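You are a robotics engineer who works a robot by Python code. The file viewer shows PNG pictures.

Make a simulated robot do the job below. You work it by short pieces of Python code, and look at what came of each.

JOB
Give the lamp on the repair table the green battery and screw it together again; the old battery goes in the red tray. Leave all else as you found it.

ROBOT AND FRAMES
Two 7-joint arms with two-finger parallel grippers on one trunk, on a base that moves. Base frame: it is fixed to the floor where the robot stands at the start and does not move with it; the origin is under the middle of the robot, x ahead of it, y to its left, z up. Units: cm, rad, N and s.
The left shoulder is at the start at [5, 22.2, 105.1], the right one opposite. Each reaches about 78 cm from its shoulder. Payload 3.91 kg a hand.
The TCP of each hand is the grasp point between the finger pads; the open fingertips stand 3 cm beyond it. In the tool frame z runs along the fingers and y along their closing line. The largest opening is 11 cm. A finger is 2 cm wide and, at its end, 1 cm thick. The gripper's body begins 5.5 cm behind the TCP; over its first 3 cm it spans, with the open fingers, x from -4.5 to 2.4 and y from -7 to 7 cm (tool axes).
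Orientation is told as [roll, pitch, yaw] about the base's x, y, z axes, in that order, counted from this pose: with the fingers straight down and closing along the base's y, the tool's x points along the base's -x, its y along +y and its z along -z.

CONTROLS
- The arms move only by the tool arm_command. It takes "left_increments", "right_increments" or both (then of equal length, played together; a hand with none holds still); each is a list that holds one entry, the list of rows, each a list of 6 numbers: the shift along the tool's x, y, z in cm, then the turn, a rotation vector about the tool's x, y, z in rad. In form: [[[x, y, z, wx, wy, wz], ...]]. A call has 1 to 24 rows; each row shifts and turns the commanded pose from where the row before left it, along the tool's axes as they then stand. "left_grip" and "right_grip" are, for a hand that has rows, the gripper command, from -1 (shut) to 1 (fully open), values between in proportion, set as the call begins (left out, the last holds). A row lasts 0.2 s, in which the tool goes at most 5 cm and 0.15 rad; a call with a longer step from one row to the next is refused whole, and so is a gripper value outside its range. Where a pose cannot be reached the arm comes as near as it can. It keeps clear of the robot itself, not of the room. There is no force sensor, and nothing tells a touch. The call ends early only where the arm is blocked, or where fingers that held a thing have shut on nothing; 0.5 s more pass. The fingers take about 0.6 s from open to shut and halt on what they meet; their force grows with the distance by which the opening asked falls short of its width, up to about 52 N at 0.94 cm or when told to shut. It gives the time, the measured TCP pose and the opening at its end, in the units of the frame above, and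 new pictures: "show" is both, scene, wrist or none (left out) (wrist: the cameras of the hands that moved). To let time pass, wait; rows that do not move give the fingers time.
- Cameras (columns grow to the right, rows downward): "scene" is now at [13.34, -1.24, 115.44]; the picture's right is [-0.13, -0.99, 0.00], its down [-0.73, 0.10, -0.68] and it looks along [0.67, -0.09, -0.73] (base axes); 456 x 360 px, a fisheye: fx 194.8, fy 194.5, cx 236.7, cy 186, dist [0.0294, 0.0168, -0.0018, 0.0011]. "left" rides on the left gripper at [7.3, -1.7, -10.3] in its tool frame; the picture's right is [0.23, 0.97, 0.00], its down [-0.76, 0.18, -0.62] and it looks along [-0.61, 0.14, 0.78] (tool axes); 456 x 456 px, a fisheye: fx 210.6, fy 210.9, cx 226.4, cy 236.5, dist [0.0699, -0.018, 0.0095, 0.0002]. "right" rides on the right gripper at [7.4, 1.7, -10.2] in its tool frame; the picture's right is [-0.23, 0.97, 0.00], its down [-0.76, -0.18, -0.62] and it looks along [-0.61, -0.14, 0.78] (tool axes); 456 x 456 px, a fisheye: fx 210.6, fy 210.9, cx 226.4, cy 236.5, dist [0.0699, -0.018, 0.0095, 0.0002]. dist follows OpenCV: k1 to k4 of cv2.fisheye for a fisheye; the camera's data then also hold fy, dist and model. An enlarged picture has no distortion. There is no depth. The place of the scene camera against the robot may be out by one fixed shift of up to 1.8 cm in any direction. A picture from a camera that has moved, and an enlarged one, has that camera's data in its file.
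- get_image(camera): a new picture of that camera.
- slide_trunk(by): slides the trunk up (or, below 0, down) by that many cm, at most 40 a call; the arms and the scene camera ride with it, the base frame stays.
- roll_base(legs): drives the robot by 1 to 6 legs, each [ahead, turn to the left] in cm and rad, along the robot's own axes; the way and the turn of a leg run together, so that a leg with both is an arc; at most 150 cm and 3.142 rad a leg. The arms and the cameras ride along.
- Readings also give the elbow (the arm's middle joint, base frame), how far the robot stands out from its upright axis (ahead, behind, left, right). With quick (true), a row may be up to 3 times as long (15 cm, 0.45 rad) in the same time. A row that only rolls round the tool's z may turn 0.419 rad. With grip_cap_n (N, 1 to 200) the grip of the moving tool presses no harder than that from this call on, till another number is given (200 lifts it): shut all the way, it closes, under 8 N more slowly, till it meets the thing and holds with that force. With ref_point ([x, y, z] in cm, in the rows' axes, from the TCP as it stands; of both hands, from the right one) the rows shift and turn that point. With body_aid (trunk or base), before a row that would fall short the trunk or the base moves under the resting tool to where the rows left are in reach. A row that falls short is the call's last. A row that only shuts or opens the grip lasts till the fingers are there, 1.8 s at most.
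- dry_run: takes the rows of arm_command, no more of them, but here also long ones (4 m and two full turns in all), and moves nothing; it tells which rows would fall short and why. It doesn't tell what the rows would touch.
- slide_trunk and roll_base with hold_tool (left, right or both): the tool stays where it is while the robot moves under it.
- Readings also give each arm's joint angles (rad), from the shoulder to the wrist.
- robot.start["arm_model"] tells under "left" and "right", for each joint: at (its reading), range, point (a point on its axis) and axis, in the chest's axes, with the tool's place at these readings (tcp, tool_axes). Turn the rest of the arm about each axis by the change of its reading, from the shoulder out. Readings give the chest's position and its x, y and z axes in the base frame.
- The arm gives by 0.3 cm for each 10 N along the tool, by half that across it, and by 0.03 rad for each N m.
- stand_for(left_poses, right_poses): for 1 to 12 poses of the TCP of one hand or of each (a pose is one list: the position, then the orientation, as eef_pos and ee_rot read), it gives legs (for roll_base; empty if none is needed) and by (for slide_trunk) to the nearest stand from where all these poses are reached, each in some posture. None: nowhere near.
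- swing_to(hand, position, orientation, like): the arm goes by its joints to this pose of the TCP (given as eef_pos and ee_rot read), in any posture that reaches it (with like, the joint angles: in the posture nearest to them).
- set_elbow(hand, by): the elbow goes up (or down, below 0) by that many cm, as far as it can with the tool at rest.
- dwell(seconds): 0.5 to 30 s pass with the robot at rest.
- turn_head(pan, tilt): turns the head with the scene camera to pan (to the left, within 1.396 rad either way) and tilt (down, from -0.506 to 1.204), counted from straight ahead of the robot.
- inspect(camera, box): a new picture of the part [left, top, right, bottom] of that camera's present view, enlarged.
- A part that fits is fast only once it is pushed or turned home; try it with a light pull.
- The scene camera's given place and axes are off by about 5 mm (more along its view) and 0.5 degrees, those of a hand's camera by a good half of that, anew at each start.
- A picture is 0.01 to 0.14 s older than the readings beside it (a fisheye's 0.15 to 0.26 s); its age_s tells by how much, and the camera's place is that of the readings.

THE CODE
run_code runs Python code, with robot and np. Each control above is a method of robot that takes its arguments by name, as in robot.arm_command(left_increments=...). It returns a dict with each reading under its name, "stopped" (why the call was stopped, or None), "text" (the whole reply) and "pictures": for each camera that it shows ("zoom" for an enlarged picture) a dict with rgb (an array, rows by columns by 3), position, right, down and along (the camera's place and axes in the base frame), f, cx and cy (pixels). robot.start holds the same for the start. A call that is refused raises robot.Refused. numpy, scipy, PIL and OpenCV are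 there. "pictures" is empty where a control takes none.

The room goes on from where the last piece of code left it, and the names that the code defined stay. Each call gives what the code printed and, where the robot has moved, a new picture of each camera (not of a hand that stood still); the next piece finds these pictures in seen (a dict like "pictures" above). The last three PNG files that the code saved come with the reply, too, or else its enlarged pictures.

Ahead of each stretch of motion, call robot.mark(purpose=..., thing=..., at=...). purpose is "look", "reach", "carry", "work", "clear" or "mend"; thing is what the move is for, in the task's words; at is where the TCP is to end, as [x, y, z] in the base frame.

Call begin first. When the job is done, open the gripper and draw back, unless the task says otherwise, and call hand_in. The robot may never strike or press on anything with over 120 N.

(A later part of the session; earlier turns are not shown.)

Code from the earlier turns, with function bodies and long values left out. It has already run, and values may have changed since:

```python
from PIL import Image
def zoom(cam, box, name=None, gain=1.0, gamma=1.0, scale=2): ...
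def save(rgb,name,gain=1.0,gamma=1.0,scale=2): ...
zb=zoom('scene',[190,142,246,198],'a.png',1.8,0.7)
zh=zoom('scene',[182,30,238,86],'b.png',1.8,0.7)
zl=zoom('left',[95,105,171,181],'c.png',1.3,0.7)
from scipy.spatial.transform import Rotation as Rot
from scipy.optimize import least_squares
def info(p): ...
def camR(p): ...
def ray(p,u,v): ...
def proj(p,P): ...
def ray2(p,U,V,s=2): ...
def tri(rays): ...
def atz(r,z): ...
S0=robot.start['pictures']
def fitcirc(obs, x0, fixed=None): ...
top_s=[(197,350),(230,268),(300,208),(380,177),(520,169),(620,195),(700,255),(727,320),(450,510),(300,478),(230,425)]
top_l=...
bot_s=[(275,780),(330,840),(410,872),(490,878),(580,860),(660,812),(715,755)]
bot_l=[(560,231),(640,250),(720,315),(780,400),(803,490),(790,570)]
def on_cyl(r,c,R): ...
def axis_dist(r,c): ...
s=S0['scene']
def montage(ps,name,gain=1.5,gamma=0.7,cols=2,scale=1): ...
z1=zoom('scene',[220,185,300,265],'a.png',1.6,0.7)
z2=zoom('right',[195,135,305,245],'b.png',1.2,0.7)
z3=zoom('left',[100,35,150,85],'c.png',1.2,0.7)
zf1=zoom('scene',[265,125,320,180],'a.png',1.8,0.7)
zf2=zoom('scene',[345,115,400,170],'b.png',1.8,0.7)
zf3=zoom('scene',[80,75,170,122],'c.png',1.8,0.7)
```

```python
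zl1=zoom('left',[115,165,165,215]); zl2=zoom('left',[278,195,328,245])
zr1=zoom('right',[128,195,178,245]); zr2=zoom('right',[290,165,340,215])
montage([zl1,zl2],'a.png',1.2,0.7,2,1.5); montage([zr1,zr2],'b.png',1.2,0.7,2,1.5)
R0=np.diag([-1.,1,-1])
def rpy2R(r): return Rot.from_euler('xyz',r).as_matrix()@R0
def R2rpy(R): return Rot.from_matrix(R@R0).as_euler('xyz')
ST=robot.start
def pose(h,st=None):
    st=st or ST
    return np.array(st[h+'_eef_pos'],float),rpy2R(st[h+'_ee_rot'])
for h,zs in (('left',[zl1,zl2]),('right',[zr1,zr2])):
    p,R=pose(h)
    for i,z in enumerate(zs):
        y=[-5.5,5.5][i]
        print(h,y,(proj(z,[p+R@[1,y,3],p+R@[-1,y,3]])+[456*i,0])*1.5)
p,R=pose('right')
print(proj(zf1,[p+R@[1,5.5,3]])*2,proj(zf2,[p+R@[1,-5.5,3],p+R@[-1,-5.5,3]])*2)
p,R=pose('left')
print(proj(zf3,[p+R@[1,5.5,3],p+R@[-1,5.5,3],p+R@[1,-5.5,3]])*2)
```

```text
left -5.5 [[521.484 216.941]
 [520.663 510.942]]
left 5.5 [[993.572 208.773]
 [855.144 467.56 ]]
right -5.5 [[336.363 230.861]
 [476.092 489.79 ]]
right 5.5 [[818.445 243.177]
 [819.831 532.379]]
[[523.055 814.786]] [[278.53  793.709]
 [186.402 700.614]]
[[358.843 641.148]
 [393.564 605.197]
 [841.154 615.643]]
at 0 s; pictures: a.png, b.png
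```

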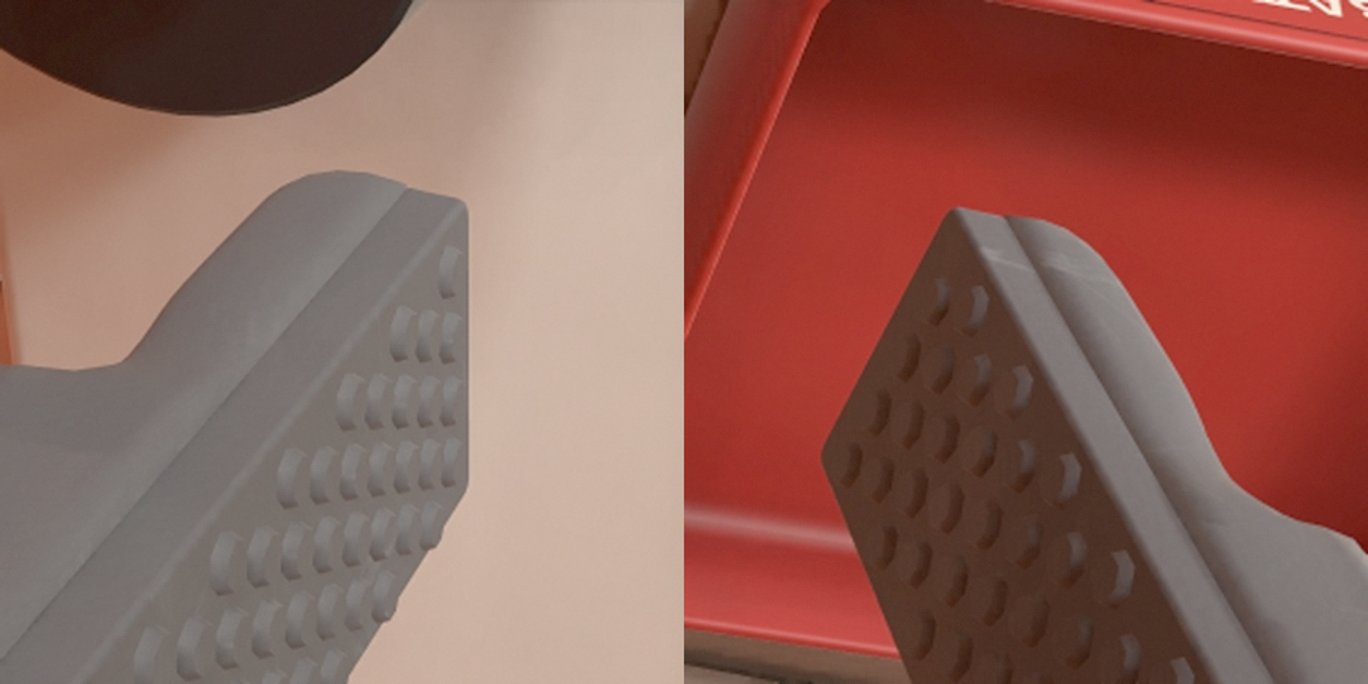

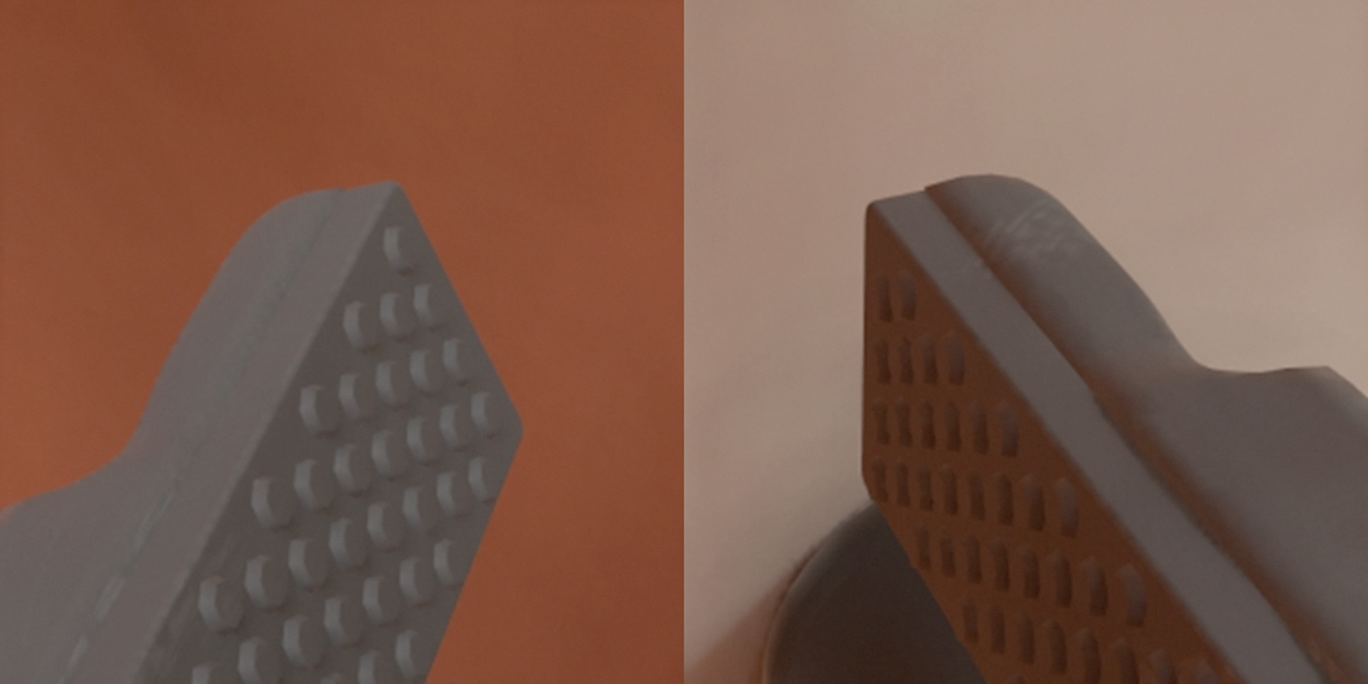

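```python
zc_s=zoom('scene',[100,130,150,195],'a.png',1.5,0.7)
zc_l=zoom('left',[230,175,310,262],'b.png',1.1,0.7)
zc_r=zoom('right',[385,195,455,280],'c.png',1.2,0.7)
```

```text
at 0 s; pictures: a.png, b.png, c.png
```

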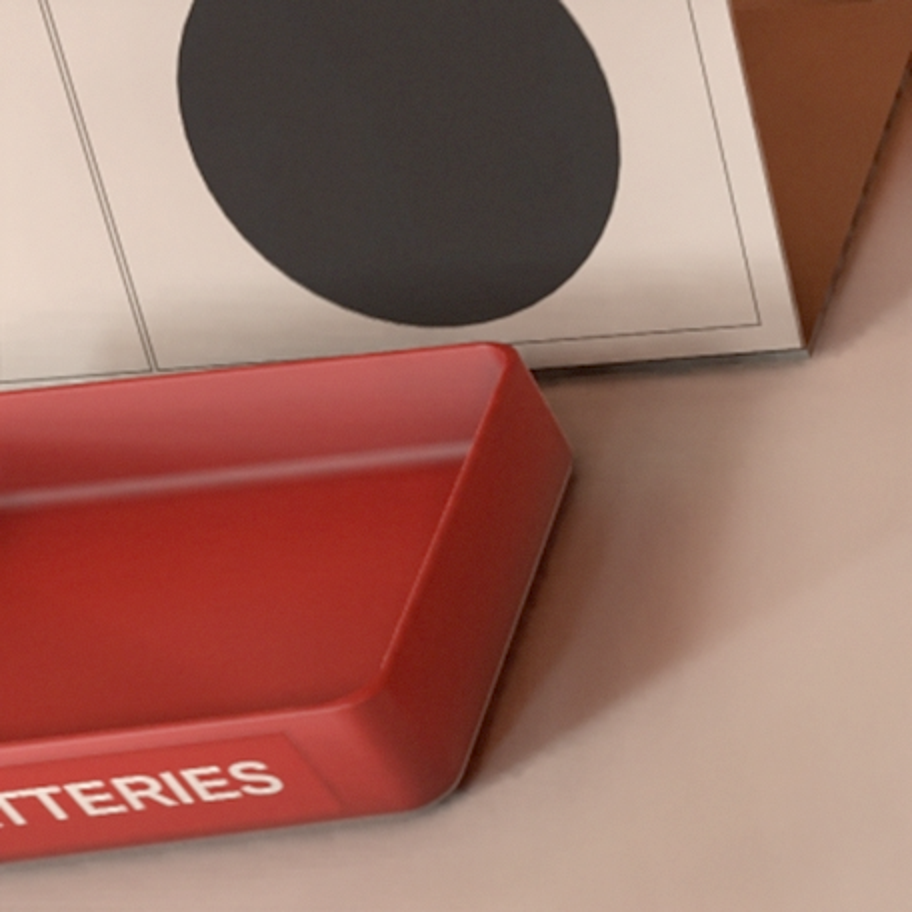

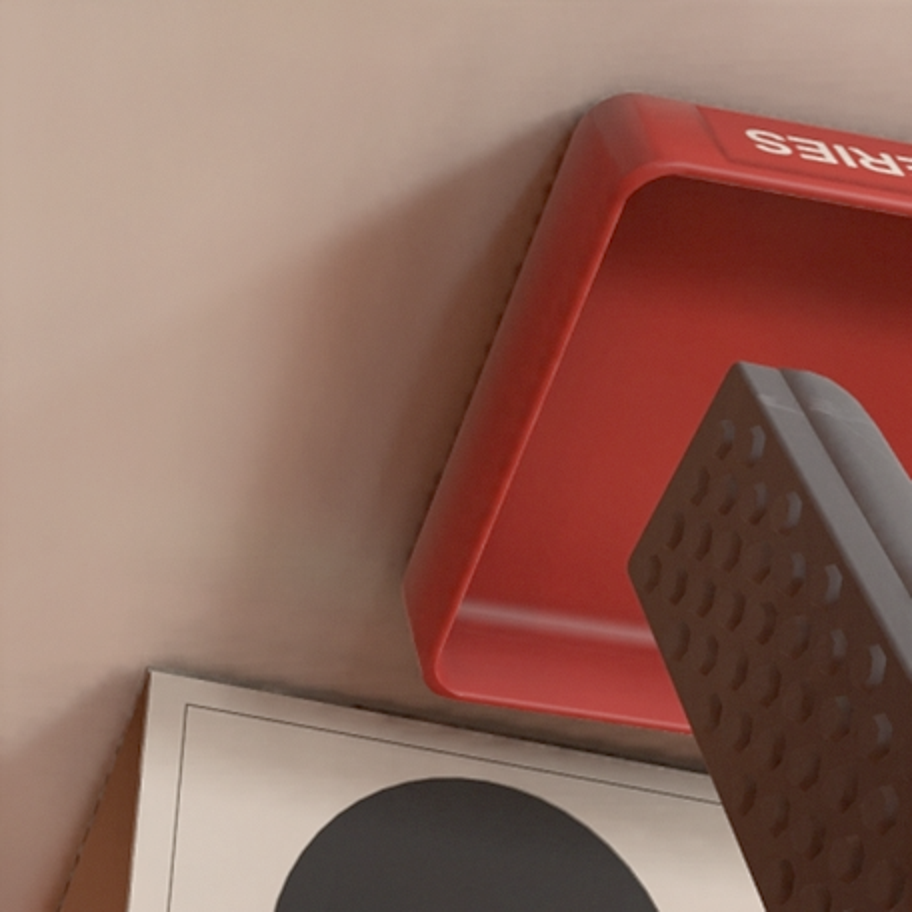

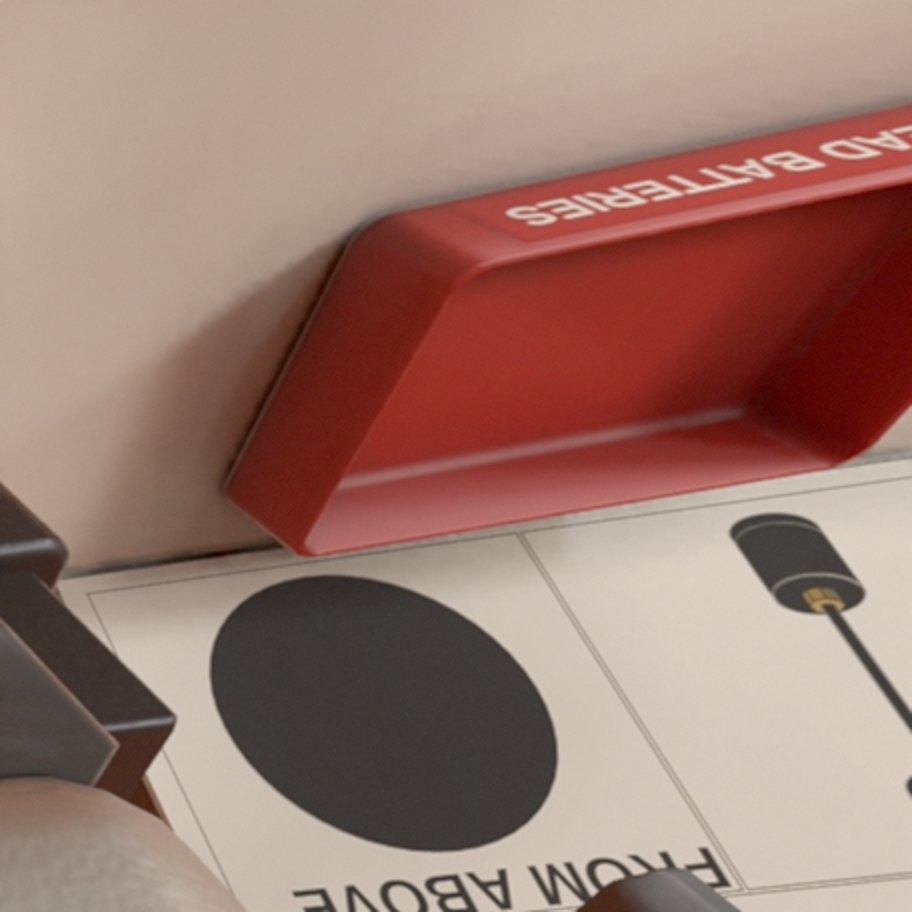

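```python
CAMS=['scene','left','right']
CORR={c:np.zeros(6) for c in CAMS}
def corr(p,cam=None,C=None):
    cam=cam or p['cam']; c=(C or CORR)[cam]
    R=camR(p); U,_,Vt=np.linalg.svd(R); R=U@Vt
    q=dict(p); q['position']=np.array(p['position'])+R@c[:3]
    Rn=R@Rot.from_rotvec(c[3:]).as_matrix()
    q['right'],q['down'],q['along']=Rn.T
    return q
for p in (zb,zh,z1,zf1,zf2,zf3,zc_s,S0['scene']): p['cam']='scene'
for p in (zl,z3,zl1,zl2,zc_l,S0['left']): p['cam']='left'
for p in (z2,zr1,zr2,zc_r,S0['right']): p['cam']='right'
def zoom(cam, box, name=None, gain=1.5, gamma=0.7, scale=2):
    r=robot.inspect(camera=cam, box=[float(b) for b in box])
    p=r['pictures']['zoom']; p['cam']=cam
    if name: save(p['rgb'],name,gain,gamma,scale)
    return p
def cr(p,U,V,s=2): return ray(corr(p),U/s,V/s)
pl,Rl=pose('left'); pr,Rr=pose('right')
w=5.53
KN=[(zl1,(468,199),1.5,pl+Rl@[1,-w,3],.03),(zl1,(469,490),1.5,pl+Rl@[-1,-w,3],.03),(zl2,(957-684,205),1.5,pl+Rl@[1,w,3],.03),(zl2,(820-684,459),1.5,pl+Rl@[-1,w,3],.03),
(zr1,(397,179),1.5,pr+Rr@[1,-w,3],.03),(zr1,(524,434),1.5,pr+Rr@[-1,-w,3],.03),(zr2,(866-684,202),1.5,pr+Rr@[1,w,3],.03),(zr2,(862-684,482),1.5,pr+Rr@[-1,w,3],.03),
(zf1,(431,766),2,pr+Rr@[1,w,3],.06),(zf2,(254,760),2,pr+Rr@[1,-w,3],.06),(zf2,(163,669),2,pr+Rr@[-1,-w,3],.06),
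(zf3,(302,609),2,pl+Rl@[1,w,3],.06),(zf3,(337,574),2,pl+Rl@[-1,w,3],.06),(zf3,(803,584),2,pl+Rl@[1,-w,3],.06)]
PTS={'corner':[(z1,(355,460),2,.15),(z2,(688,194),2,.15),(z3,(434,480),2,.15)],
'wall':[(z1,(647,189),2,.3),(z2,(101,745),2,.3)],
'frame':[(zc_s,(760,324),2,.06),(zc_l,(187,704),2,.06),(zc_r,(88,593),2,.06)],
'cardc':[(zc_s,(806,349),2,.06),(zc_l,(150,670),2,.06)],
'I':[(zc_s,(192,786),2,.06),(zc_l,(847,153),2,.06),(zc_r,(587,204),2,.06)],
'div':[(zc_s,(154,371),2,.06),(zc_r,(520,533),2,.06)],
'n1':[(zb,(362,235),2,.06),(zl,(489,640),2,.06)],
'n2':[(zb,(367,280),2,.06),(zl,(484,570),2,.06)],
'n3':[(zb,(425,310),2,.06),(zl,(428,505),2,.06)],
'n4':[(zb,(503,305),2,.06),(zl,(352,486),2,.06)],
'n5':[(zb,(552,265),2,.06),(zl,(304,526),2,.06)],
}
ZC={'wall':(0,0.3)}
def BA(verbose=True):
    names=list(PTS)
    x0=np.concatenate([CORR[c] for c in CAMS]+[tri([cr(p,*uv,s) for p,uv,s,_ in PTS[n]])[0] for n in names])
    pri={'scene':[1,1,1,.009,.009,.009],'left':[.25,.25,.35,.005,.005,.005],'right':[.25,.25,.35,.005,.005,.005]}
    def res1(p,uv,s,P,C):
        q=corr(p,C=C); o,d=ray(q,uv[0]/s,uv[1]/s); e=(P-o)-((P-o)@d)*d
        return e
    def f(x):
        C={c:x[6*i:6*i+6] for i,c in enumerate(CAMS)}
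        r=[C[c]/pri[c] for c in CAMS]
        for p,uv,s,P,sg in KN: r.append(res1(p,uv,s,P,C)/sg)
        for i,n in enumerate(names):
            P=x[18+3*i:21+3*i]
            for p,uv,s,sg in PTS[n]: r.append(res1(p,uv,s,P,C)/sg)
            if n in ZC: r.append([(P[2]-ZC[n][0])/ZC[n][1]])
        return np.concatenate(r)
    sol=least_squares(f,x0,x_scale='jac')
    for i,c in enumerate(CAMS): CORR[c]=sol.x[6*i:6*i+6].copy()
    sd=np.sqrt(np.diag(np.linalg.inv(sol.jac.T@sol.jac)))
    out={n:sol.x[18+3*i:21+3*i] for i,n in enumerate(names)}
    if verbose:
        for i,c in enumerate(CAMS): print(c,CORR[c][:3],CORR[c][3:]*57.3,sd[6*i:6*i+3])
        for i,n in enumerate(names): print(n,out[n],sd[18+3*i:21+3*i])
        print('max res',np.abs(sol.fun).max(),'rms',np.sqrt(np.mean(sol.fun**2)))
    return out
out=BA()
print('cover top',fitcirc([cr(zb,*q) for q in top_s]+[cr(zl,*q) for q in top_l],[47,-1.6,87,3.7]))
print('bottom',fitcirc([cr(zb,*q) for q in bot_s]+[cr(zl,*q) for q in bot_l],[47,-1.6,78,3.7]))
```

```text
scene [0.711 0.263 0.52 ] [-0.334  0.107 -0.061] [0.099 0.097 0.059]
left [0.247 0.072 0.068] [ 0.018  0.123 -0.41 ] [0.058 0.061 0.042]
right [-0.288  0.323 -0.192] [-0.064 -0.04  -0.263] [0.039 0.054 0.043]
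corner [34.476 -8.308 77.462] [0.144 0.104 0.294]
wall [ 96.321 -46.023   0.006] [0.57  0.372 0.299]
frame [67.224 22.963 78.521] [0.321 0.191 0.283]
cardc [67.025 22.018 77.78 ] [0.376 0.196 0.342]
I [50.495 30.771 79.428] [0.175 0.194 0.22 ]
div [67.467 38.46  78.318] [0.452 0.409 0.355]
n1 [48.557 -0.943 87.173] [0.128 0.061 0.148]
n2 [47.496 -0.952 87.194] [0.123 0.061 0.146]
n3 [46.738 -1.716 87.188] [0.121 0.061 0.145]
n4 [46.735 -2.807 87.17 ] [0.123 0.063 0.146]
n5 [47.478 -3.564 87.209] [0.126 0.064 0.148]
max res 1.8355556300210019 rms 0.4705400219525336
cover top (array([48.03 , -2.226, 85.73 ,  3.842]), np.float64(0.11252294471691471))
bottom (array([47.976, -2.209, 77.793,  3.746]), np.float64(0.10309925888189087))
at 0 s; pictures: none, as the robot has not moved
```

```python
C=np.array([48.02,-2.25]); ZT=77.6
print('nut',on_cyl(cr(zb,465,308),C,1.3),on_cyl(cr(zb,468,385),C,1.3))
print('head',[axis_dist(cr(zh,*q),C) for q in [(168,315),(774,305),(202,520),(776,510),(414,636),(594,630),(471,655),(544,655),(494,905),(562,905)]])
print(on_cyl(cr(zh,480,352),C,4.0),on_cyl(cr(zh,490,569),C,4.0),on_cyl(cr(zh,505,648),C,1.3))
print('stem',[axis_dist(cr(zb,*q),C) for q in [(393,5),(474,5),(414,240),(492,240)]])
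zg=zoom('scene',[159,103,185,129],'a.png',2.2,0.7)
zk=zoom('scene',[72,120,102,162],'b.png',1.5,0.7)
zk2=zoom('scene',[48,136,74,168],'c.png',1.5,0.7)
```

```text
nut [46.721 -2.292 87.201] [46.72  -2.237 85.788]
head [(4.03, 110.94), (-3.966, 110.94), (4.068, 108.78), (-3.979, 108.73), (1.353, 107.28), (-1.285, 107.28), (0.554, 107.01), (-0.521, 106.98), (0.596, 103.61), (-0.492, 103.57)]
[ 44.02   -2.203 110.968] [ 44.024  -2.079 108.835] [ 46.721  -2.196 107.374]
stem [(0.533, 91.35), (-0.529, 91.27), (0.575, 87.44), (-0.52, 87.33)]
at 0 s; pictures: a.png, b.png, c.png
```

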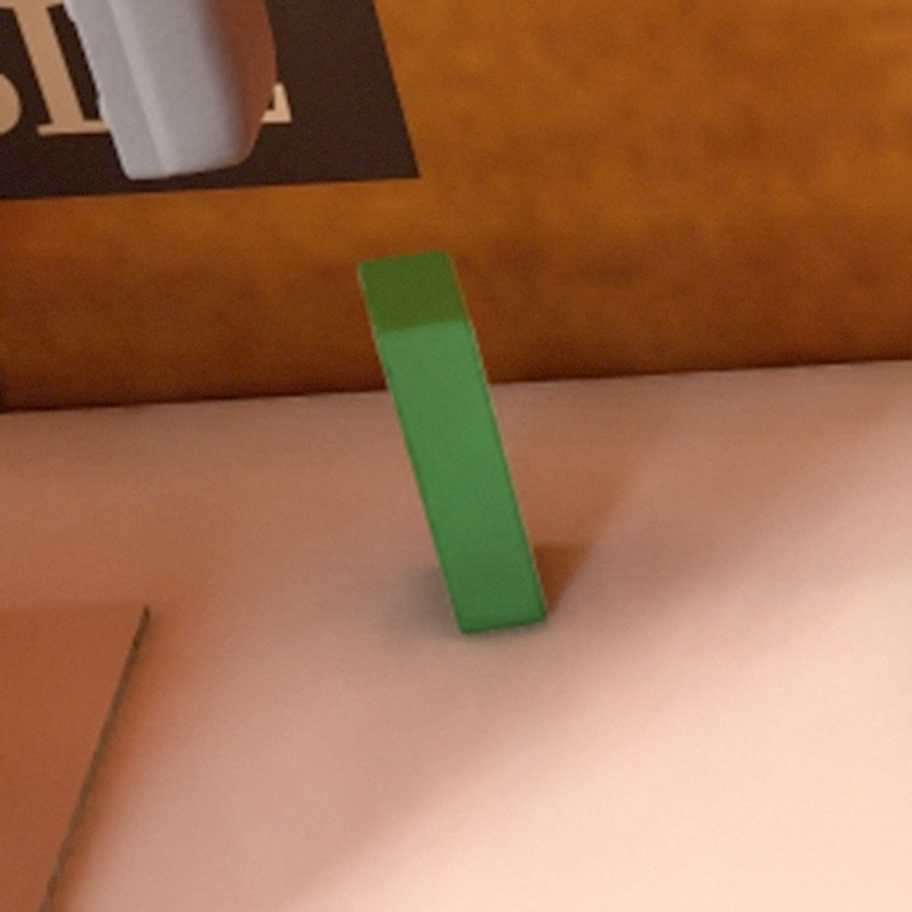

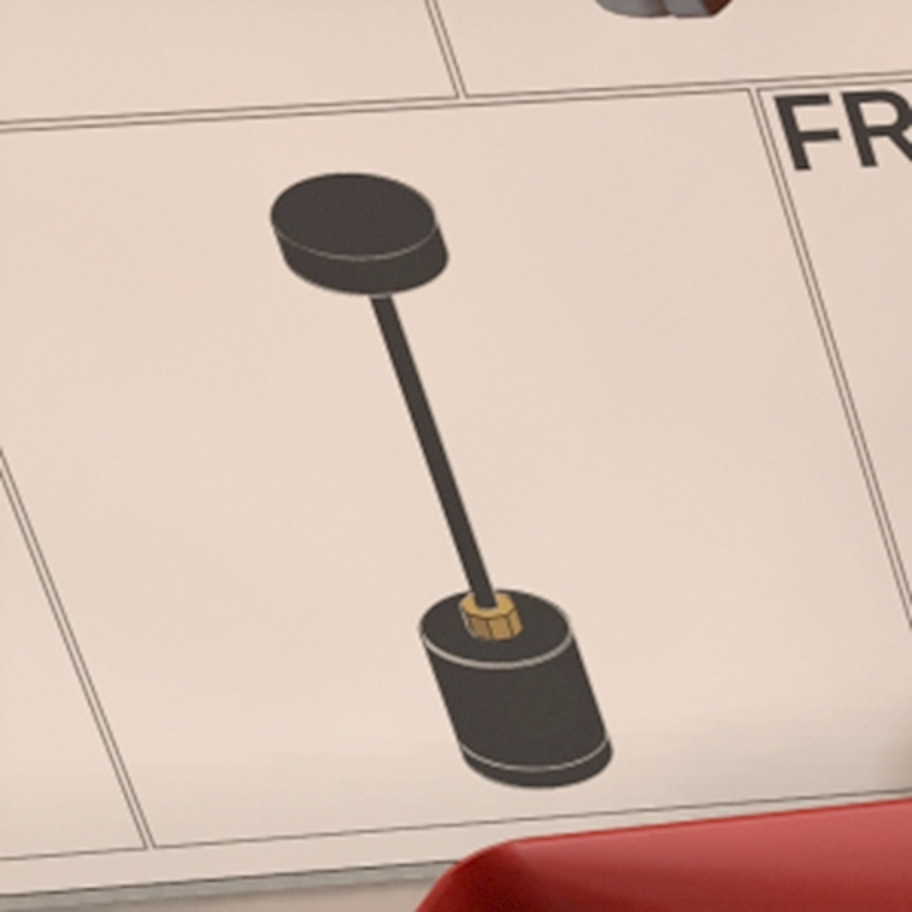

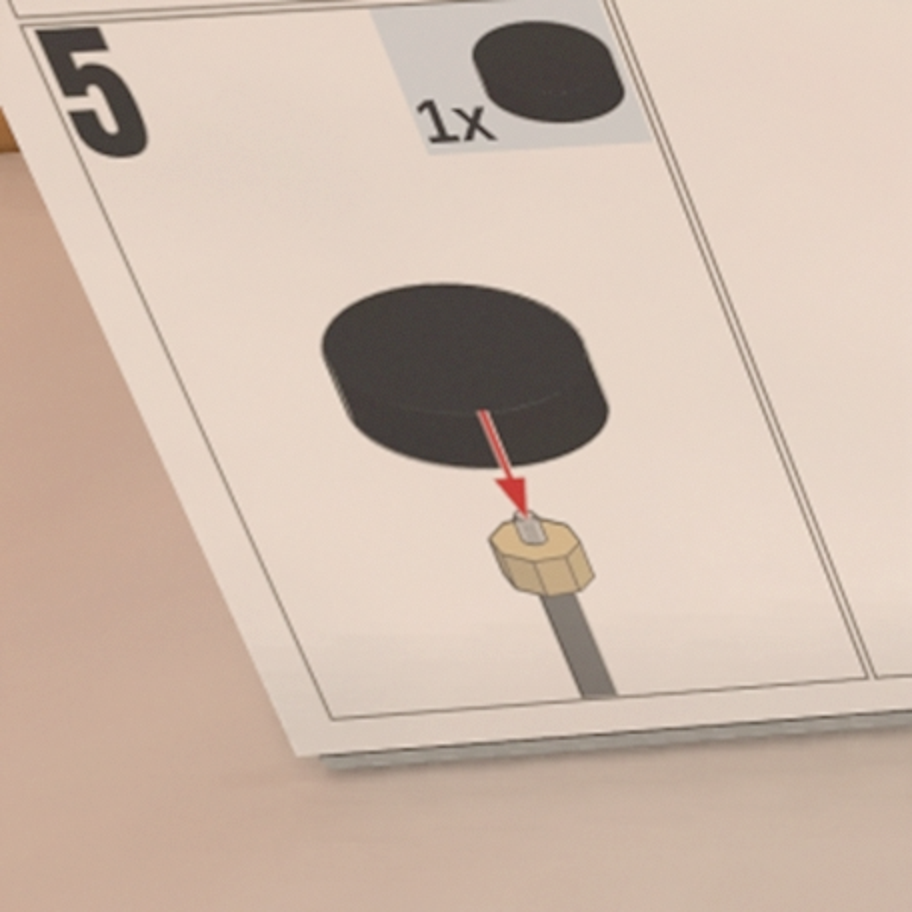

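```python
b1=atz(cr(zg,461,634),ZT); b2=atz(cr(zg,548,623),ZT); print(b1,b2,np.linalg.norm(b1-b2))
print(axis_dist(cr(zg,378,333),b1),axis_dist(cr(zg,470,319),b2))
zt=axis_dist(cr(zg,378,333),b1)[1]
print(atz(cr(zg,358,263),zt),atz(cr(zg,451,250),zt))
print('back',atz(cr(zg,900,361),ZT),'cardstand',atz(cr(zg,148,606),ZT))
o,d=cr(zf3,593,210); print('card top right',o+d*(22.0-o[1])/d[1])
AM=robot.start['arm_model']
def fk(h,q):
    m=AM[h]; R=np.eye(3); t=np.zeros(3); pts=[];axs=[]
    for i in range(7):
        a=np.array(m['axis'][i]);a/=np.linalg.norm(a); p=np.array(m['point'][i])
        pts.append(R@p+t); axs.append(R@a)
        th=q[i]-m['at'][i]; K=np.array([[0,-a[2],a[1]],[a[2],0,-a[0]],[-a[1],a[0],0]])
        Ri=np.eye(3)+np.sin(th)*K+(1-np.cos(th))*K@K
        t=t+R@(p-Ri@p); R=R@Ri
    return R@np.array(m['tcp'])+t,R@np.array(m['tool_axes']).T,np.array(pts),np.array(axs)
def chest(st=None):
    st=st or ST
    return np.array(st['chest position'],float),np.array(st['chest axes'],float).T
def ik(h,P,R,q0,ch=None,it=60,elb=None):
    cp,cR=ch or chest()
    P=cR.T@(np.array(P)-cp); R=cR.T@R
    rg=np.array(AM[h]['range']); q=np.array(q0,float)
    for _ in range(it):
        p,r,pts,axs=fk(h,q)
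        e=np.concatenate([(P-p)/20,Rot.from_matrix(R@r.T).as_rotvec()])
        if np.linalg.norm(e)<1e-4: break
        J=np.concatenate([np.cross(axs,p-pts).T/20,axs.T])
        dq=J.T@np.linalg.solve(J@J.T+1e-3*np.eye(6),e)
        dq*=min(1,0.4/np.abs(dq).max())
        q=np.clip(q+dq,rg[:,0],rg[:,1])
    return q,np.linalg.norm(e),cp+cR@pts[3],np.minimum(q-rg[:,0],rg[:,1]-q)
rng=np.random.default_rng(0)
def iks(h,P,R,ch=None,n=40,show=4):
    rg=np.array(AM[h]['range']); out=[]
    for _ in range(n):
        q,e,el,mg=ik(h,P,R,rng.uniform(rg[:,0],rg[:,1]),ch,it=40)
        if e<2e-3: out.append((mg.min(),q,el))
    out.sort(key=lambda x:-x[0])
    for m,q,el in out[:show]: print('  ',round(m,2),q,el)
    if not out and show: print('   none')
    return out
for h in ('left','right'): print(fk(h,np.zeros(7)))
```

```text
[84.021 15.156 77.6  ] [84.258 13.345 77.6  ] 1.82635574870822
(-0.051, 84.13) (-0.041, 84.2)
[87.395 15.921 84.13 ] [87.788 14.08  84.13 ]
back [95.889  6.092 77.6  ] cardstand [86.115 22.026 77.6  ]
card top right [ 81.884  22.    104.191]
(array([  5.003,  22.219, -77.564]), array([[-1.,  0.,  0.],
       [ 0.,  1., -0.],
       [-0., -0., -1.]]), array([[  5.   ,  15.78 ,   0.   ],
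       [  5.   ,  22.22 ,   0.   ],
       [  4.997,  22.224,  -8.935],
       [  6.998,  22.228, -29.765],
       [  4.996,  22.222, -38.982],
       [  5.001,  22.222, -58.564],
       [  5.005,  22.226, -64.064]]), array([[ 0., -1.,  0.],
       [ 1.,  0.,  0.],
       [-0.,  0.,  1.],
       [-0., -1.,  0.],
       [ 0.,  0.,  1.],
       [-0., -1.,  0.],
       [-0.,  0.,  1.]]))
(array([  5.   , -22.229, -77.565]), array([[-1., -0., -0.],
       [-0.,  1., -0.],
       [ 0., -0., -1.]]), array([[  5.   , -15.78 ,   0.   ],
       [  5.   , -22.22 ,   0.   ],
       [  4.998, -22.212,  -8.932],
       [  7.003, -22.217, -29.766],
       [  5.002, -22.217, -38.983],
       [  5.004, -22.222, -58.565],
       [  4.999, -22.223, -64.065]]), array([[ 0., -1.,  0.],
       [-1.,  0.,  0.],
       [-0.,  0., -1.],
       [-0., -1.,  0.],
       [-0., -0., -1.],
       [-0., -1., -0.],
       [-0., -0., -1.]]))
at 0 s; pictures: none, as the robot has not moved
```

```python
def Rz(a): return Rot.from_euler('z',a).as_matrix()
D=np.pi/180
def toolR(psi,phi,camup=False):
    # tool z tilted phi from straight down toward heading psi; camera behind/below unless camup
    R=Rz(psi)@Rot.from_euler('y',-phi).as_matrix()@R0
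    return R@Rz(np.pi) if camup else R
BG=np.array([85.85,14.62,84.15])
import time
t0=time.time()
for (bx,by,hd,zs) in [(16,17,-10,119)]:
    ch=(np.array([bx,by,zs]),Rz(hd*D))
    print('stand',bx,by,hd,zs)
    for psi in (-135,-90,-45,-20):
        print('side',psi); iks('left',[*C,107.6],toolR(psi*D,90*D),ch,n=20,show=3)
    print('top'); iks('left',[*C,113],toolR(0,0),ch,n=20,show=3)
    print('low'); iks('left',[*C,84],toolR(0,0),ch,n=20,show=3)
    print('green'); iks('left',BG+[-3,-.6,0],toolR(12*D,50*D),(np.array([bx,by,108]),Rz(hd*D)),n=20,show=3)
    print('hold side'); iks('right',[C[0],C[1]-1.5,78.8],toolR(90*D,88*D,True),ch,n=30,show=5)
    print('hold diag'); iks('right',[C[0]-1,C[1]-1,80],toolR(50*D,60*D,True),ch,n=30,show=5)
print(time.time()-t0)
```

```text
stand 16 17 -10 119
side -135
   0.65 [ 1.436  0.246 -1.765  1.429  0.061  0.993  1.281] [ 54.3    38.231 114.685]
   0.5 [ 0.839  0.099 -0.901  1.43   2.186 -1.273 -1.237] [ 47.656  35.382 100.031]
   0.31 [ 1.717  0.129 -2.176  1.43  -2.557 -1.091 -2.2  ] [ 54.292  35.034 122.202]
side -90
   0.45 [ 1.336  0.465 -1.745  2.063 -0.835 -0.281  2.103] [ 53.046  44.791 112.281]
   0.45 [ 1.47   0.435 -1.882  2.064  2.152  0.383 -0.798] [ 53.836  43.87  115.608]
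   0.39 [ 0.352  0.109 -0.734  2.063 -2.055  0.78   2.611] [36.597 37.887 91.608]
side -45
   0.34 [ 0.579  0.092 -1.355  2.175 -0.624 -1.171  0.986] [41.351 35.897 94.283]
   0.34 [ 1.271  0.079 -1.822  2.175 -0.403 -1.533  1.617] [ 52.776  33.513 109.725]
   0.34 [ 0.467  0.063 -1.281  2.176  2.504  1.101 -2.262] [38.496 35.554 92.622]
side -20
   0.21 [ 0.431 -0.188 -1.387  1.956 -1.044 -1.498  0.974] [35.707 28.493 92.925]
   0.1 [ 0.97  -0.166 -1.676  1.956 -0.633 -1.909  1.34 ] [ 47.045  27.098 102.412]
top
   0.23 [ 2.032 -0.17  -1.627  1.347 -1.097  1.546 -1.469] [ 49.183  26.598 131.816]
   0.0 [ 1.575 -0.26  -1.122  1.348  1.47  -2.007  1.761] [ 51.015  23.845 119.999]
low
   0.22 [ 1.022 -0.178 -1.504  1.293 -2.135  1.573 -1.516] [ 47.92   26.605 104.02 ]
   0.16 [ 1.415 -0.242 -1.965  1.293  1.517 -1.189  1.75 ] [ 50.806  24.372 113.841]
   0.11 [ 1.525 -0.294 -2.096  1.293 -1.466  1.067 -1.395] [ 50.481  23.037 116.715]
green
   0.3 [ 1.675  0.018 -2.266  1.042 -2.109  1.003 -1.335] [ 53.917  31.873 109.841]
   0.18 [ 0.818 -0.222 -0.36   1.042 -0.509 -1.263  0.827] [45.557 27.02  89.629]
   0.16 [ 1.733 -0.037 -2.408  1.043  1.147 -0.93   1.853] [ 53.456  30.489 111.333]
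hold side
   0.62 [ 0.565  0.705 -1.292  1.025 -0.369  1.383 -2.295] [ 27.052 -25.609  99.101]
   0.61 [ 0.513  0.691 -1.181  1.025 -0.453  1.4   -2.254] [ 26.332 -25.198  98.36 ]
   0.5 [ 0.828  0.708 -1.828  1.025  0.035  1.349 -2.503] [ 30.953 -26.341 102.471]
   0.45 [ 0.891  0.692 -1.961  1.025  0.138  1.353 -2.556] [ 32.02  -26.202 103.246]
   0.43 [ 0.269  0.52  -0.556  1.025 -0.95   1.576 -2.046] [ 23.169 -20.914  94.043]
hold diag
   0.59 [ 0.195  1.071 -1.051  1.927 -1.298  0.15  -1.19 ] [ 16.648 -31.352 103.688]
   0.59 [ 0.367  1.106 -1.267  1.927 -0.846  0.07  -1.584] [ 18.471 -32.141 105.156]
   0.59 [ 0.649  1.122 -1.612  1.927 -2.078 -0.092 -0.269] [ 21.26  -32.841 107.228]
   0.59 [ 0.61   1.123 -1.564  1.928 -2.202 -0.078 -0.156] [ 20.867 -32.776 106.947]
   0.59 [-0.069  0.952 -0.693  1.928  1.602 -0.337  2.071] [ 13.249 -28.945 100.629]
2.076724052429199
at 0 s; pictures: none, as the robot has not moved
```

```python
def simlegs(legs,x0):
    x=np.array(x0,float); out=[x.copy()]
    for d,a in legs:
        for i in range(50):
            th=x[2]+a/100; x=x+[d/50*np.cos(th),d/50*np.sin(th),a/50]; out.append(x.copy())
    return np.array(out)
A=1.2
sol=least_squares(lambda v:simlegs([[3,A],[v[0],0],[v[1],-A-18*D]],[0,-.31,0])[-1,:2]-[16,17],[10,10])
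legs=[[3,A],[float(sol.x[0]),0],[float(sol.x[1]),-A-18*D]]
tr=simlegs(legs,[0,-.31,0]); print(legs)
for n,q in dict(cR=(9,-20),cL=(9,20),elb=(12.75,-37.9),kneeR=(20.5,-15),rear=(-29.3,-18)).items():
    W=np.array([t[:2]+Rz(t[2])[:2,:2]@q for t in tr]); print(n,W.min(0),W.max(0),'leg dist',np.linalg.norm(W-[38,-4],axis=1).min())
def upd(r,show=True):
    global ST
    ST=r
    if show: print(r['text'])
    return r
robot.mark(purpose='reach',thing='lamp',at=[48.0,-2.25,107.6])
upd(robot.slide_trunk(by=15))
```

```text
[[3, 1.2], [12.144286194263204, 0], [11.30860652627804, -1.5141592653589793]]
cR [  9.   -20.31] [29.119 13.744] leg dist 12.57526213281255
cL [-13.049  16.92 ] [30.74  38.802] leg dist 37.44617603975071
elb [ 12.75 -38.21] [46.686 10.753] leg dist 3.8633852923034993
kneeR [ 20.5  -15.31] [35.532 26.275] leg dist 6.161370176114791
rear [-29.3   -33.569] [12.89   8.935] leg dist 30.451627175225006
clock: 2.4
left_eef_pos: [45.02, 12.68, 120.91]
left_ee_rot: [0.003, 0.001, 0.002]
left_opening: 11.02
left_joint angles: [1.977, 0.52, -1.489, 1.497, -1.227, 1.871, -2.094]
left_elbow: [29.59, 35.11, 130.88]
right_eef_pos: [29.88, -16.44, 117.32]
right_ee_rot: [-0.001, 0.001, 0.001]
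right_opening: 11.01
right_joint angles: [-0.251, 2.529, 0.714, 2.192, -0.663, 1.248, -2.194]
right_elbow: [12.83, -38.65, 144.04]
trunk travel left (down, up): [-44.3, 4.0]
robot x, y, heading: [-0.01, -0.31, 0.0]
stands out: [49.5, 29.3, 41.7, 45.4]
chest position: [0.08, 0.09, 120.06]
chest axes: [[1.0, 0.0, -0.0001], [0.0, 1.0, 0.0], [0.0001, 0.0, 1.0]]
head pan, tilt: [-0.131, 0.824]
at 2 s; pictures: scene, right, left
```

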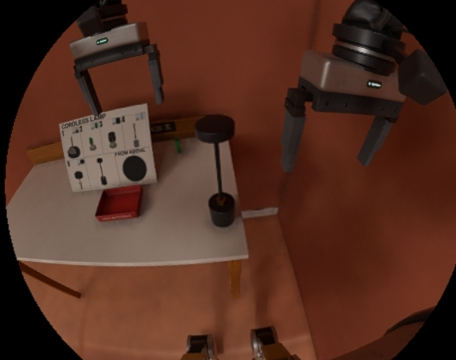

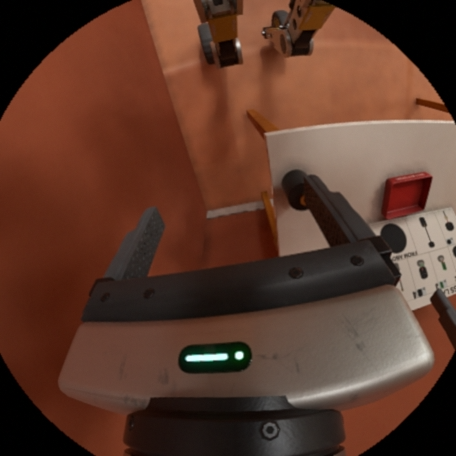

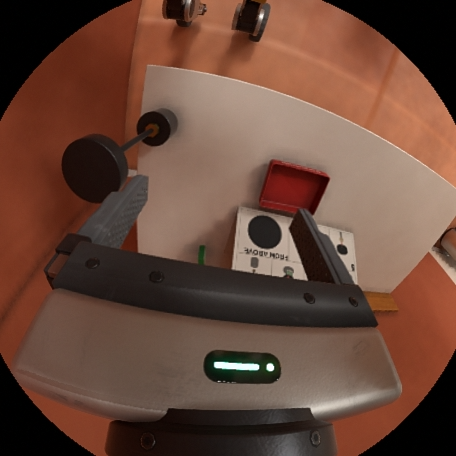

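```python
S1=dict(seen)
for k in S1:
    S1[k]['cam']=k
    print(k,S0[k]['position'],S1[k]['position'],S0[k]['along']*1000,S1[k]['along']*1000)
y3=zoom('scene',[98,115,128,155],'a.png',1.5,0.7)
y_s=zoom('scene',[205,188,245,228]); y_l=zoom('left',[134,105,182,153]); y_s2=zoom('scene',[128,165,168,222]); y_l2=zoom('left',[225,190,255,220])
montage([y_s,y_l,y_s2,y_l2],'b.png',1.5,0.7,2,1.5)
y_g=zoom('left',[185,238,240,275],'c.png',1.3,0.7)
```

```text
scene [ 13.34  -1.24 115.44] [ 13.35  -1.24 130.4 ] [ 673.6  -89.3 -733.7] [ 673.5  -89.2 -733.8]
right [ 22.43 -14.71 112.61] [ 22.52 -14.76 127.49] [ 606.3 -140.5 -782.8] [ 606.7 -140.3 -782.4]
left [ 37.37  10.85 116.22] [ 37.37  10.87 131.23] [ 607.5  143.4 -781.2] [ 606.9  143.2 -781.8]
at 2 s; pictures: a.png, b.png, c.png
```

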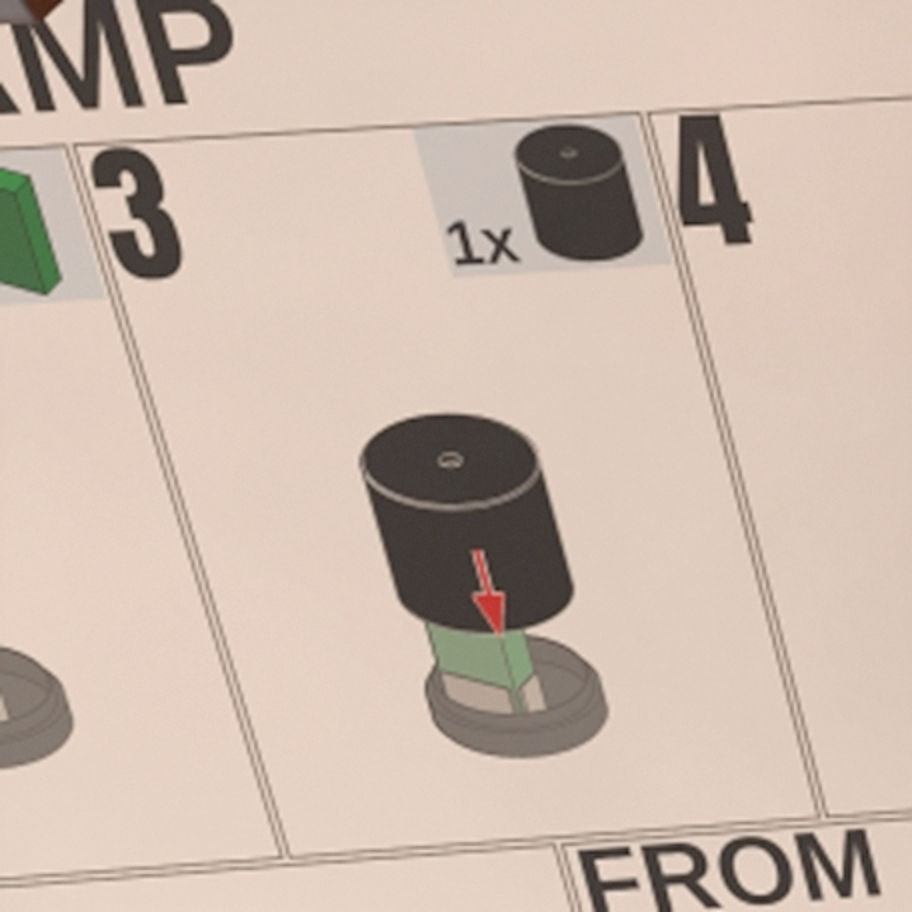

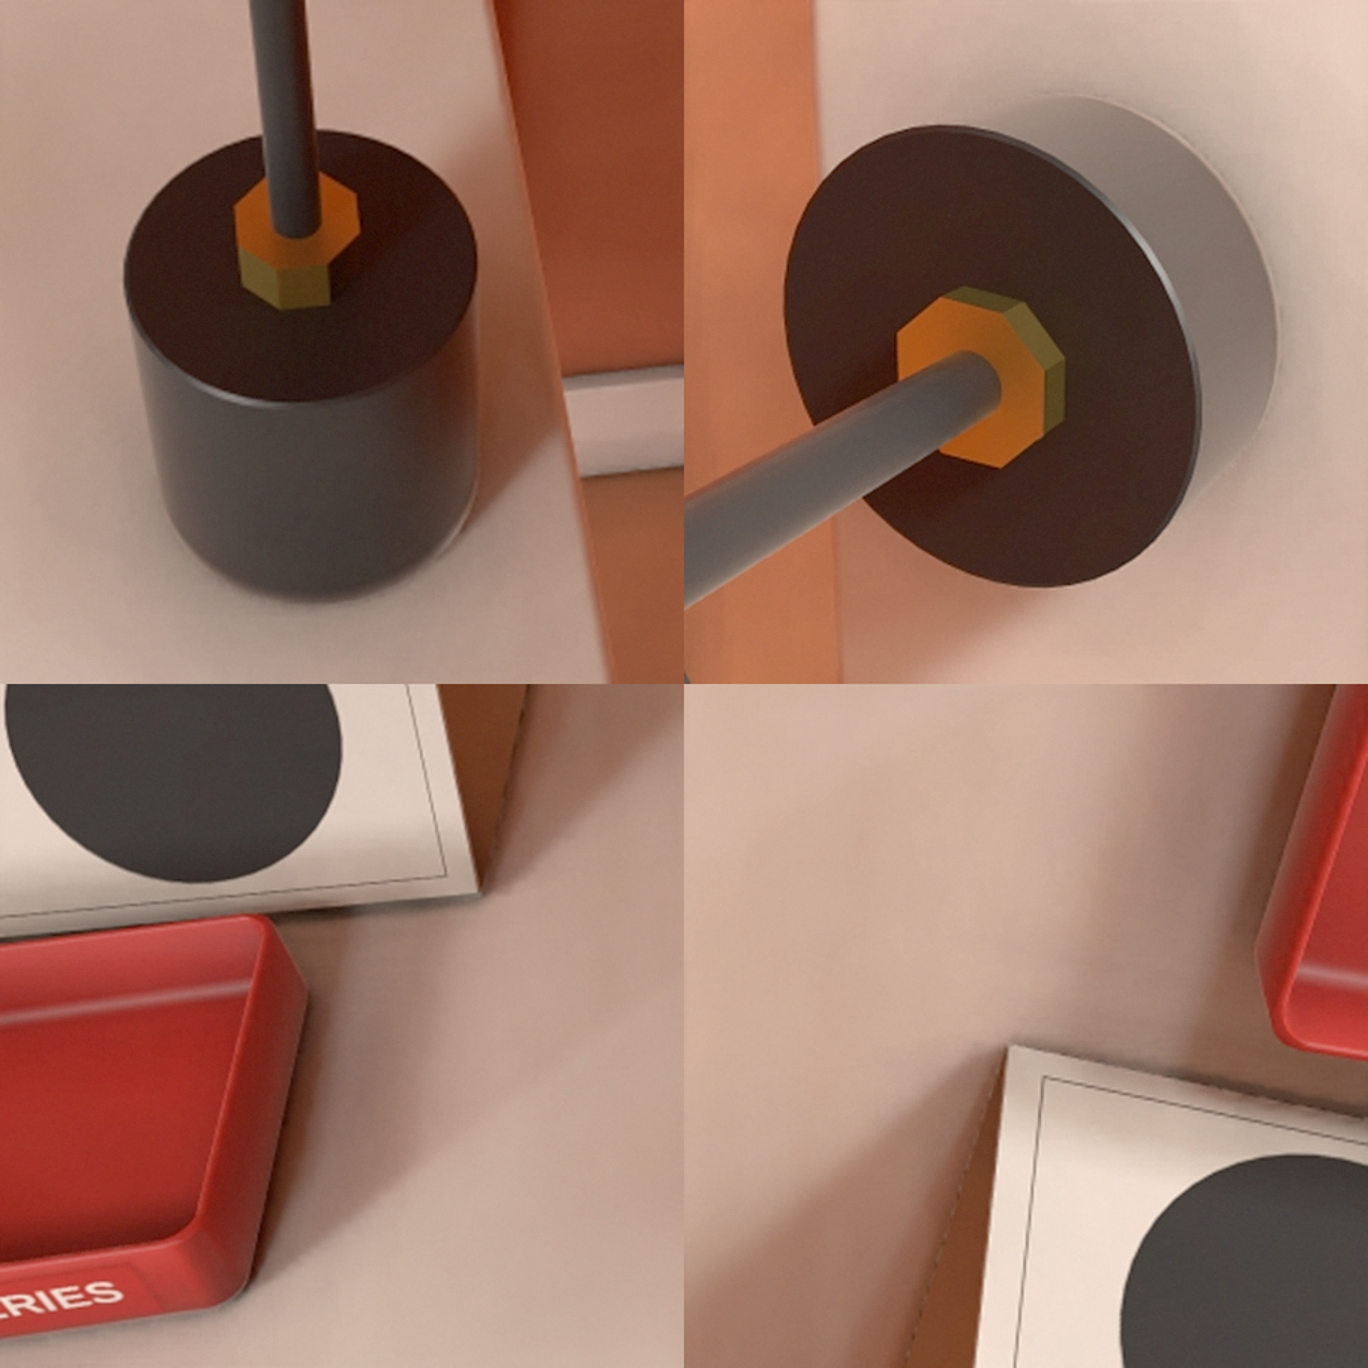

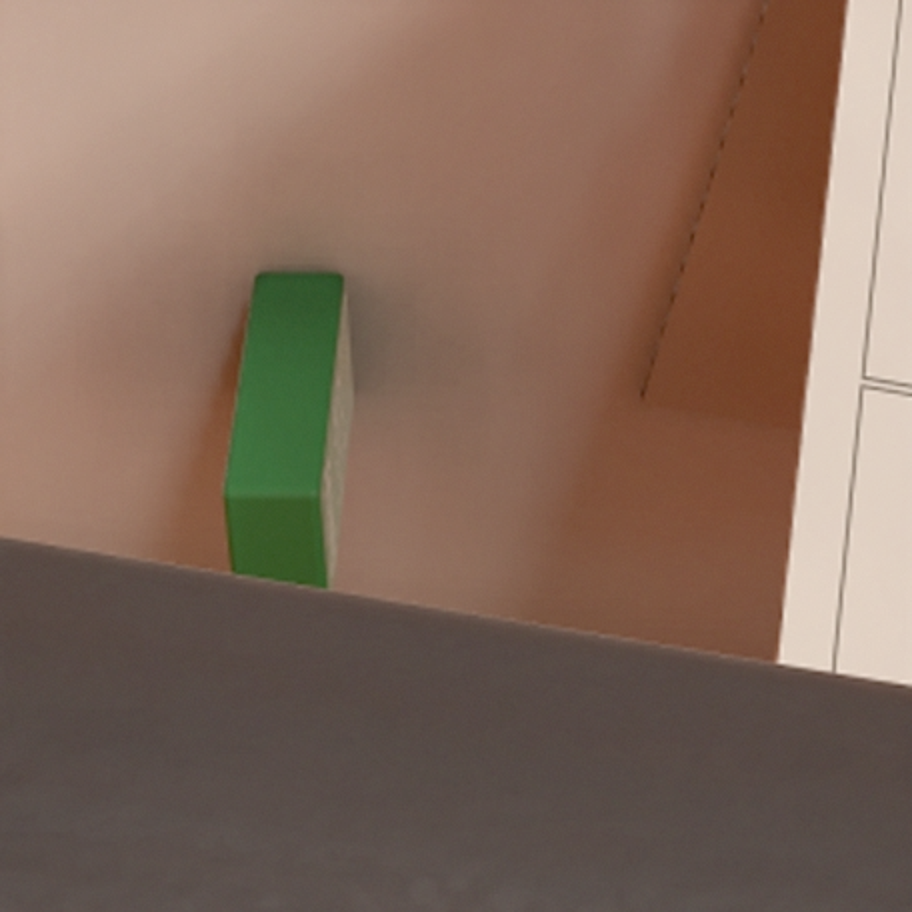

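```python
for n,a,b in [('n1',(235,207),(1043,434)),('n2',(238,246),(1043,371)),('n3',(277,270),(1000,316)),('n4',(328,264),(941,302)),('n5',(361,233),(897,332))]:
    PTS[n]+=[(y_s,a,1.5,.06),(y_l,(b[0]-684,b[1]),1.5,.06)]
PTS['frame']+=[(y_s2,(447,876-684),1.5,.06),(y_l2,(1043-684,1076-684),1.5,.06)]
PTS['cardc']+=[(y_s2,(480,893-684),1.5,.06),(y_l2,(1009-684,1046-684),1.5,.06)]
PTS['I']+=[(y_s2,(58,1302-684),1.5,.06)]
PTS['g1']=[(zg,(461,634),2,.06),(y_g,(344,271),2,.06)]
PTS['g2']=[(zg,(548,623),2,.06),(y_g,(256,270),2,.06)]
PTS['g3']=[(zg,(378,333),2,.06),(y_g,(319,497),2,.06)]
PTS['g4']=[(zg,(470,319),2,.06),(y_g,(225,496),2,.06)]
out=BA()
LOG={'left':[], 'right':[]}
def logcam(h,st,p):
    P,R=pose(h,st); Rc=camR(p);U,_,Vt=np.linalg.svd(Rc);Rc=U@Vt
    LOG[h].append((Rc.T@(P-p['position']),Rc.T@R))
for h in LOG:
    logcam(h,robot.start,S0[h]); logcam(h,ST,S1[h])
r=upd(robot.roll_base(legs=legs))
```

```text
scene [0.861 0.458 0.647] [ 0.088 -0.143 -0.067] [0.081 0.058 0.047]
left [0.208 0.158 0.054] [ 0.334  0.23  -0.394] [0.033 0.035 0.039]
right [-0.376  0.272 -0.208] [-0.266  0.273 -0.313] [0.032 0.042 0.042]
corner [34.415 -8.239 77.807] [0.124 0.1   0.25 ]
wall [ 97.221 -45.643   0.027] [0.435 0.307 0.299]
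frame [66.48  22.665 79.284] [0.158 0.093 0.14 ]
cardc [66.26  21.771 78.574] [0.174 0.093 0.163]
I [50.076 30.37  80.007] [0.111 0.113 0.143]
div [66.744 37.963 79.109] [0.368 0.331 0.266]
n1 [48.386 -0.921 87.4  ] [0.092 0.047 0.102]
n2 [47.326 -0.931 87.411] [0.09  0.046 0.101]
n3 [46.602 -1.7   87.383] [0.089 0.047 0.101]
n4 [46.623 -2.772 87.353] [0.089 0.048 0.101]
n5 [47.315 -3.522 87.424] [0.091 0.049 0.101]
g1 [83.179 15.043 78.482] [0.262 0.104 0.182]
g2 [83.688 13.307 78.346] [0.264 0.101 0.183]
g3 [83.444 15.082 84.778] [0.255 0.099 0.162]
g4 [83.834 13.335 84.785] [0.257 0.097 0.161]
max res 2.0652676351693584 rms 0.5917270775609388
clock: 14.6
left_eef_pos: [60.95, 20.82, 121.0]
left_ee_rot: [0.0, -0.001, -0.209]
left_opening: 11.02
left_joint angles: [1.977, 0.518, -1.485, 1.497, -1.227, 1.873, -2.094]
left_elbow: [50.87, 46.13, 130.92]
right_eef_pos: [40.15, -4.48, 117.31]
right_ee_rot: [0.003, 0.0, -0.209]
right_opening: 11.01
right_joint angles: [-0.25, 2.527, 0.714, 2.192, -0.661, 1.25, -2.194]
right_elbow: [18.96, -22.06, 144.15]
trunk travel left (down, up): [-44.2, 4.0]
robot x, y, heading: [14.72, 17.52, -0.209]
stands out: [49.5, 29.3, 41.7, 45.5]
chest position: [14.46, 17.83, 120.1]
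chest axes: [[0.9781, -0.2083, 0.0], [0.2083, 0.9781, 0.0], [0.0, 0.0, 1.0]]
head pan, tilt: [-0.131, 0.824]
stopped in leg 3: the robot was blocked (the scanner: something stands in the base's way); the commanded pose is now the measured one
at 15 s; pictures: scene, right, left
```

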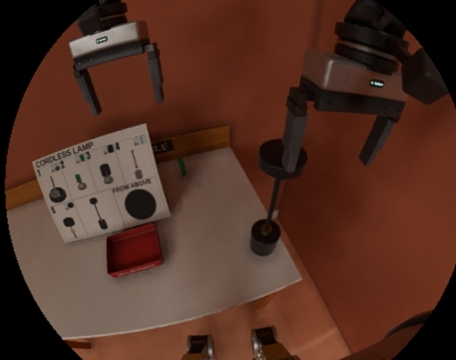

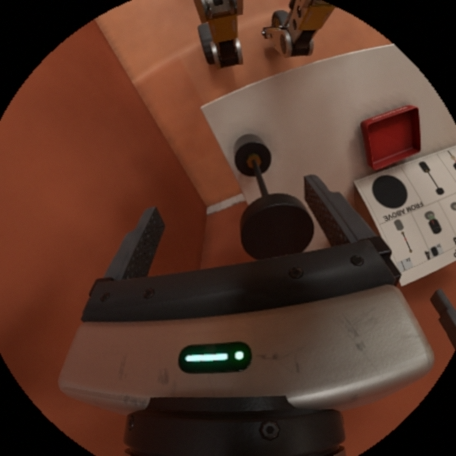

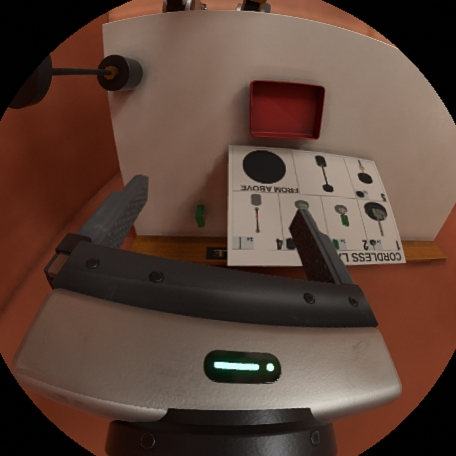

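```python
S2=dict(seen)
for k in S2: S2[k]['cam']=k
for h in LOG: logcam(h,ST,S2[h])
def getim(cam):
    p=robot.get_image(camera=cam)['pictures'][cam]; p['cam']=cam; return p
def look(cam,P,size,name=None,gain=1.5,gamma=0.7,scale=2):
    # zoom on world point P with a field of about 'size' cm
    p=corr(getim(cam)); uv=proj(p,P)[0]; d=np.linalg.norm(np.array(P)-p['position'])
    hw=max(size/d*p['f']/2,8); H,W=p['rgb'].shape[:2]
    box=[max(uv[0]-hw,0),max(uv[1]-hw,0),min(uv[0]+hw,W),min(uv[1]+hw,H)]
    return zoom(cam,box,name,gain,gamma,scale)
x_s=look('scene',[*C,84],12,'a.png',1.8); x_l=look('left',[*C,84],12,'b.png',1.5); x_r=look('right',[*C,84],12,'c.png',1.5)
```

```text
at 15 s; pictures: a.png, b.png, c.png
```

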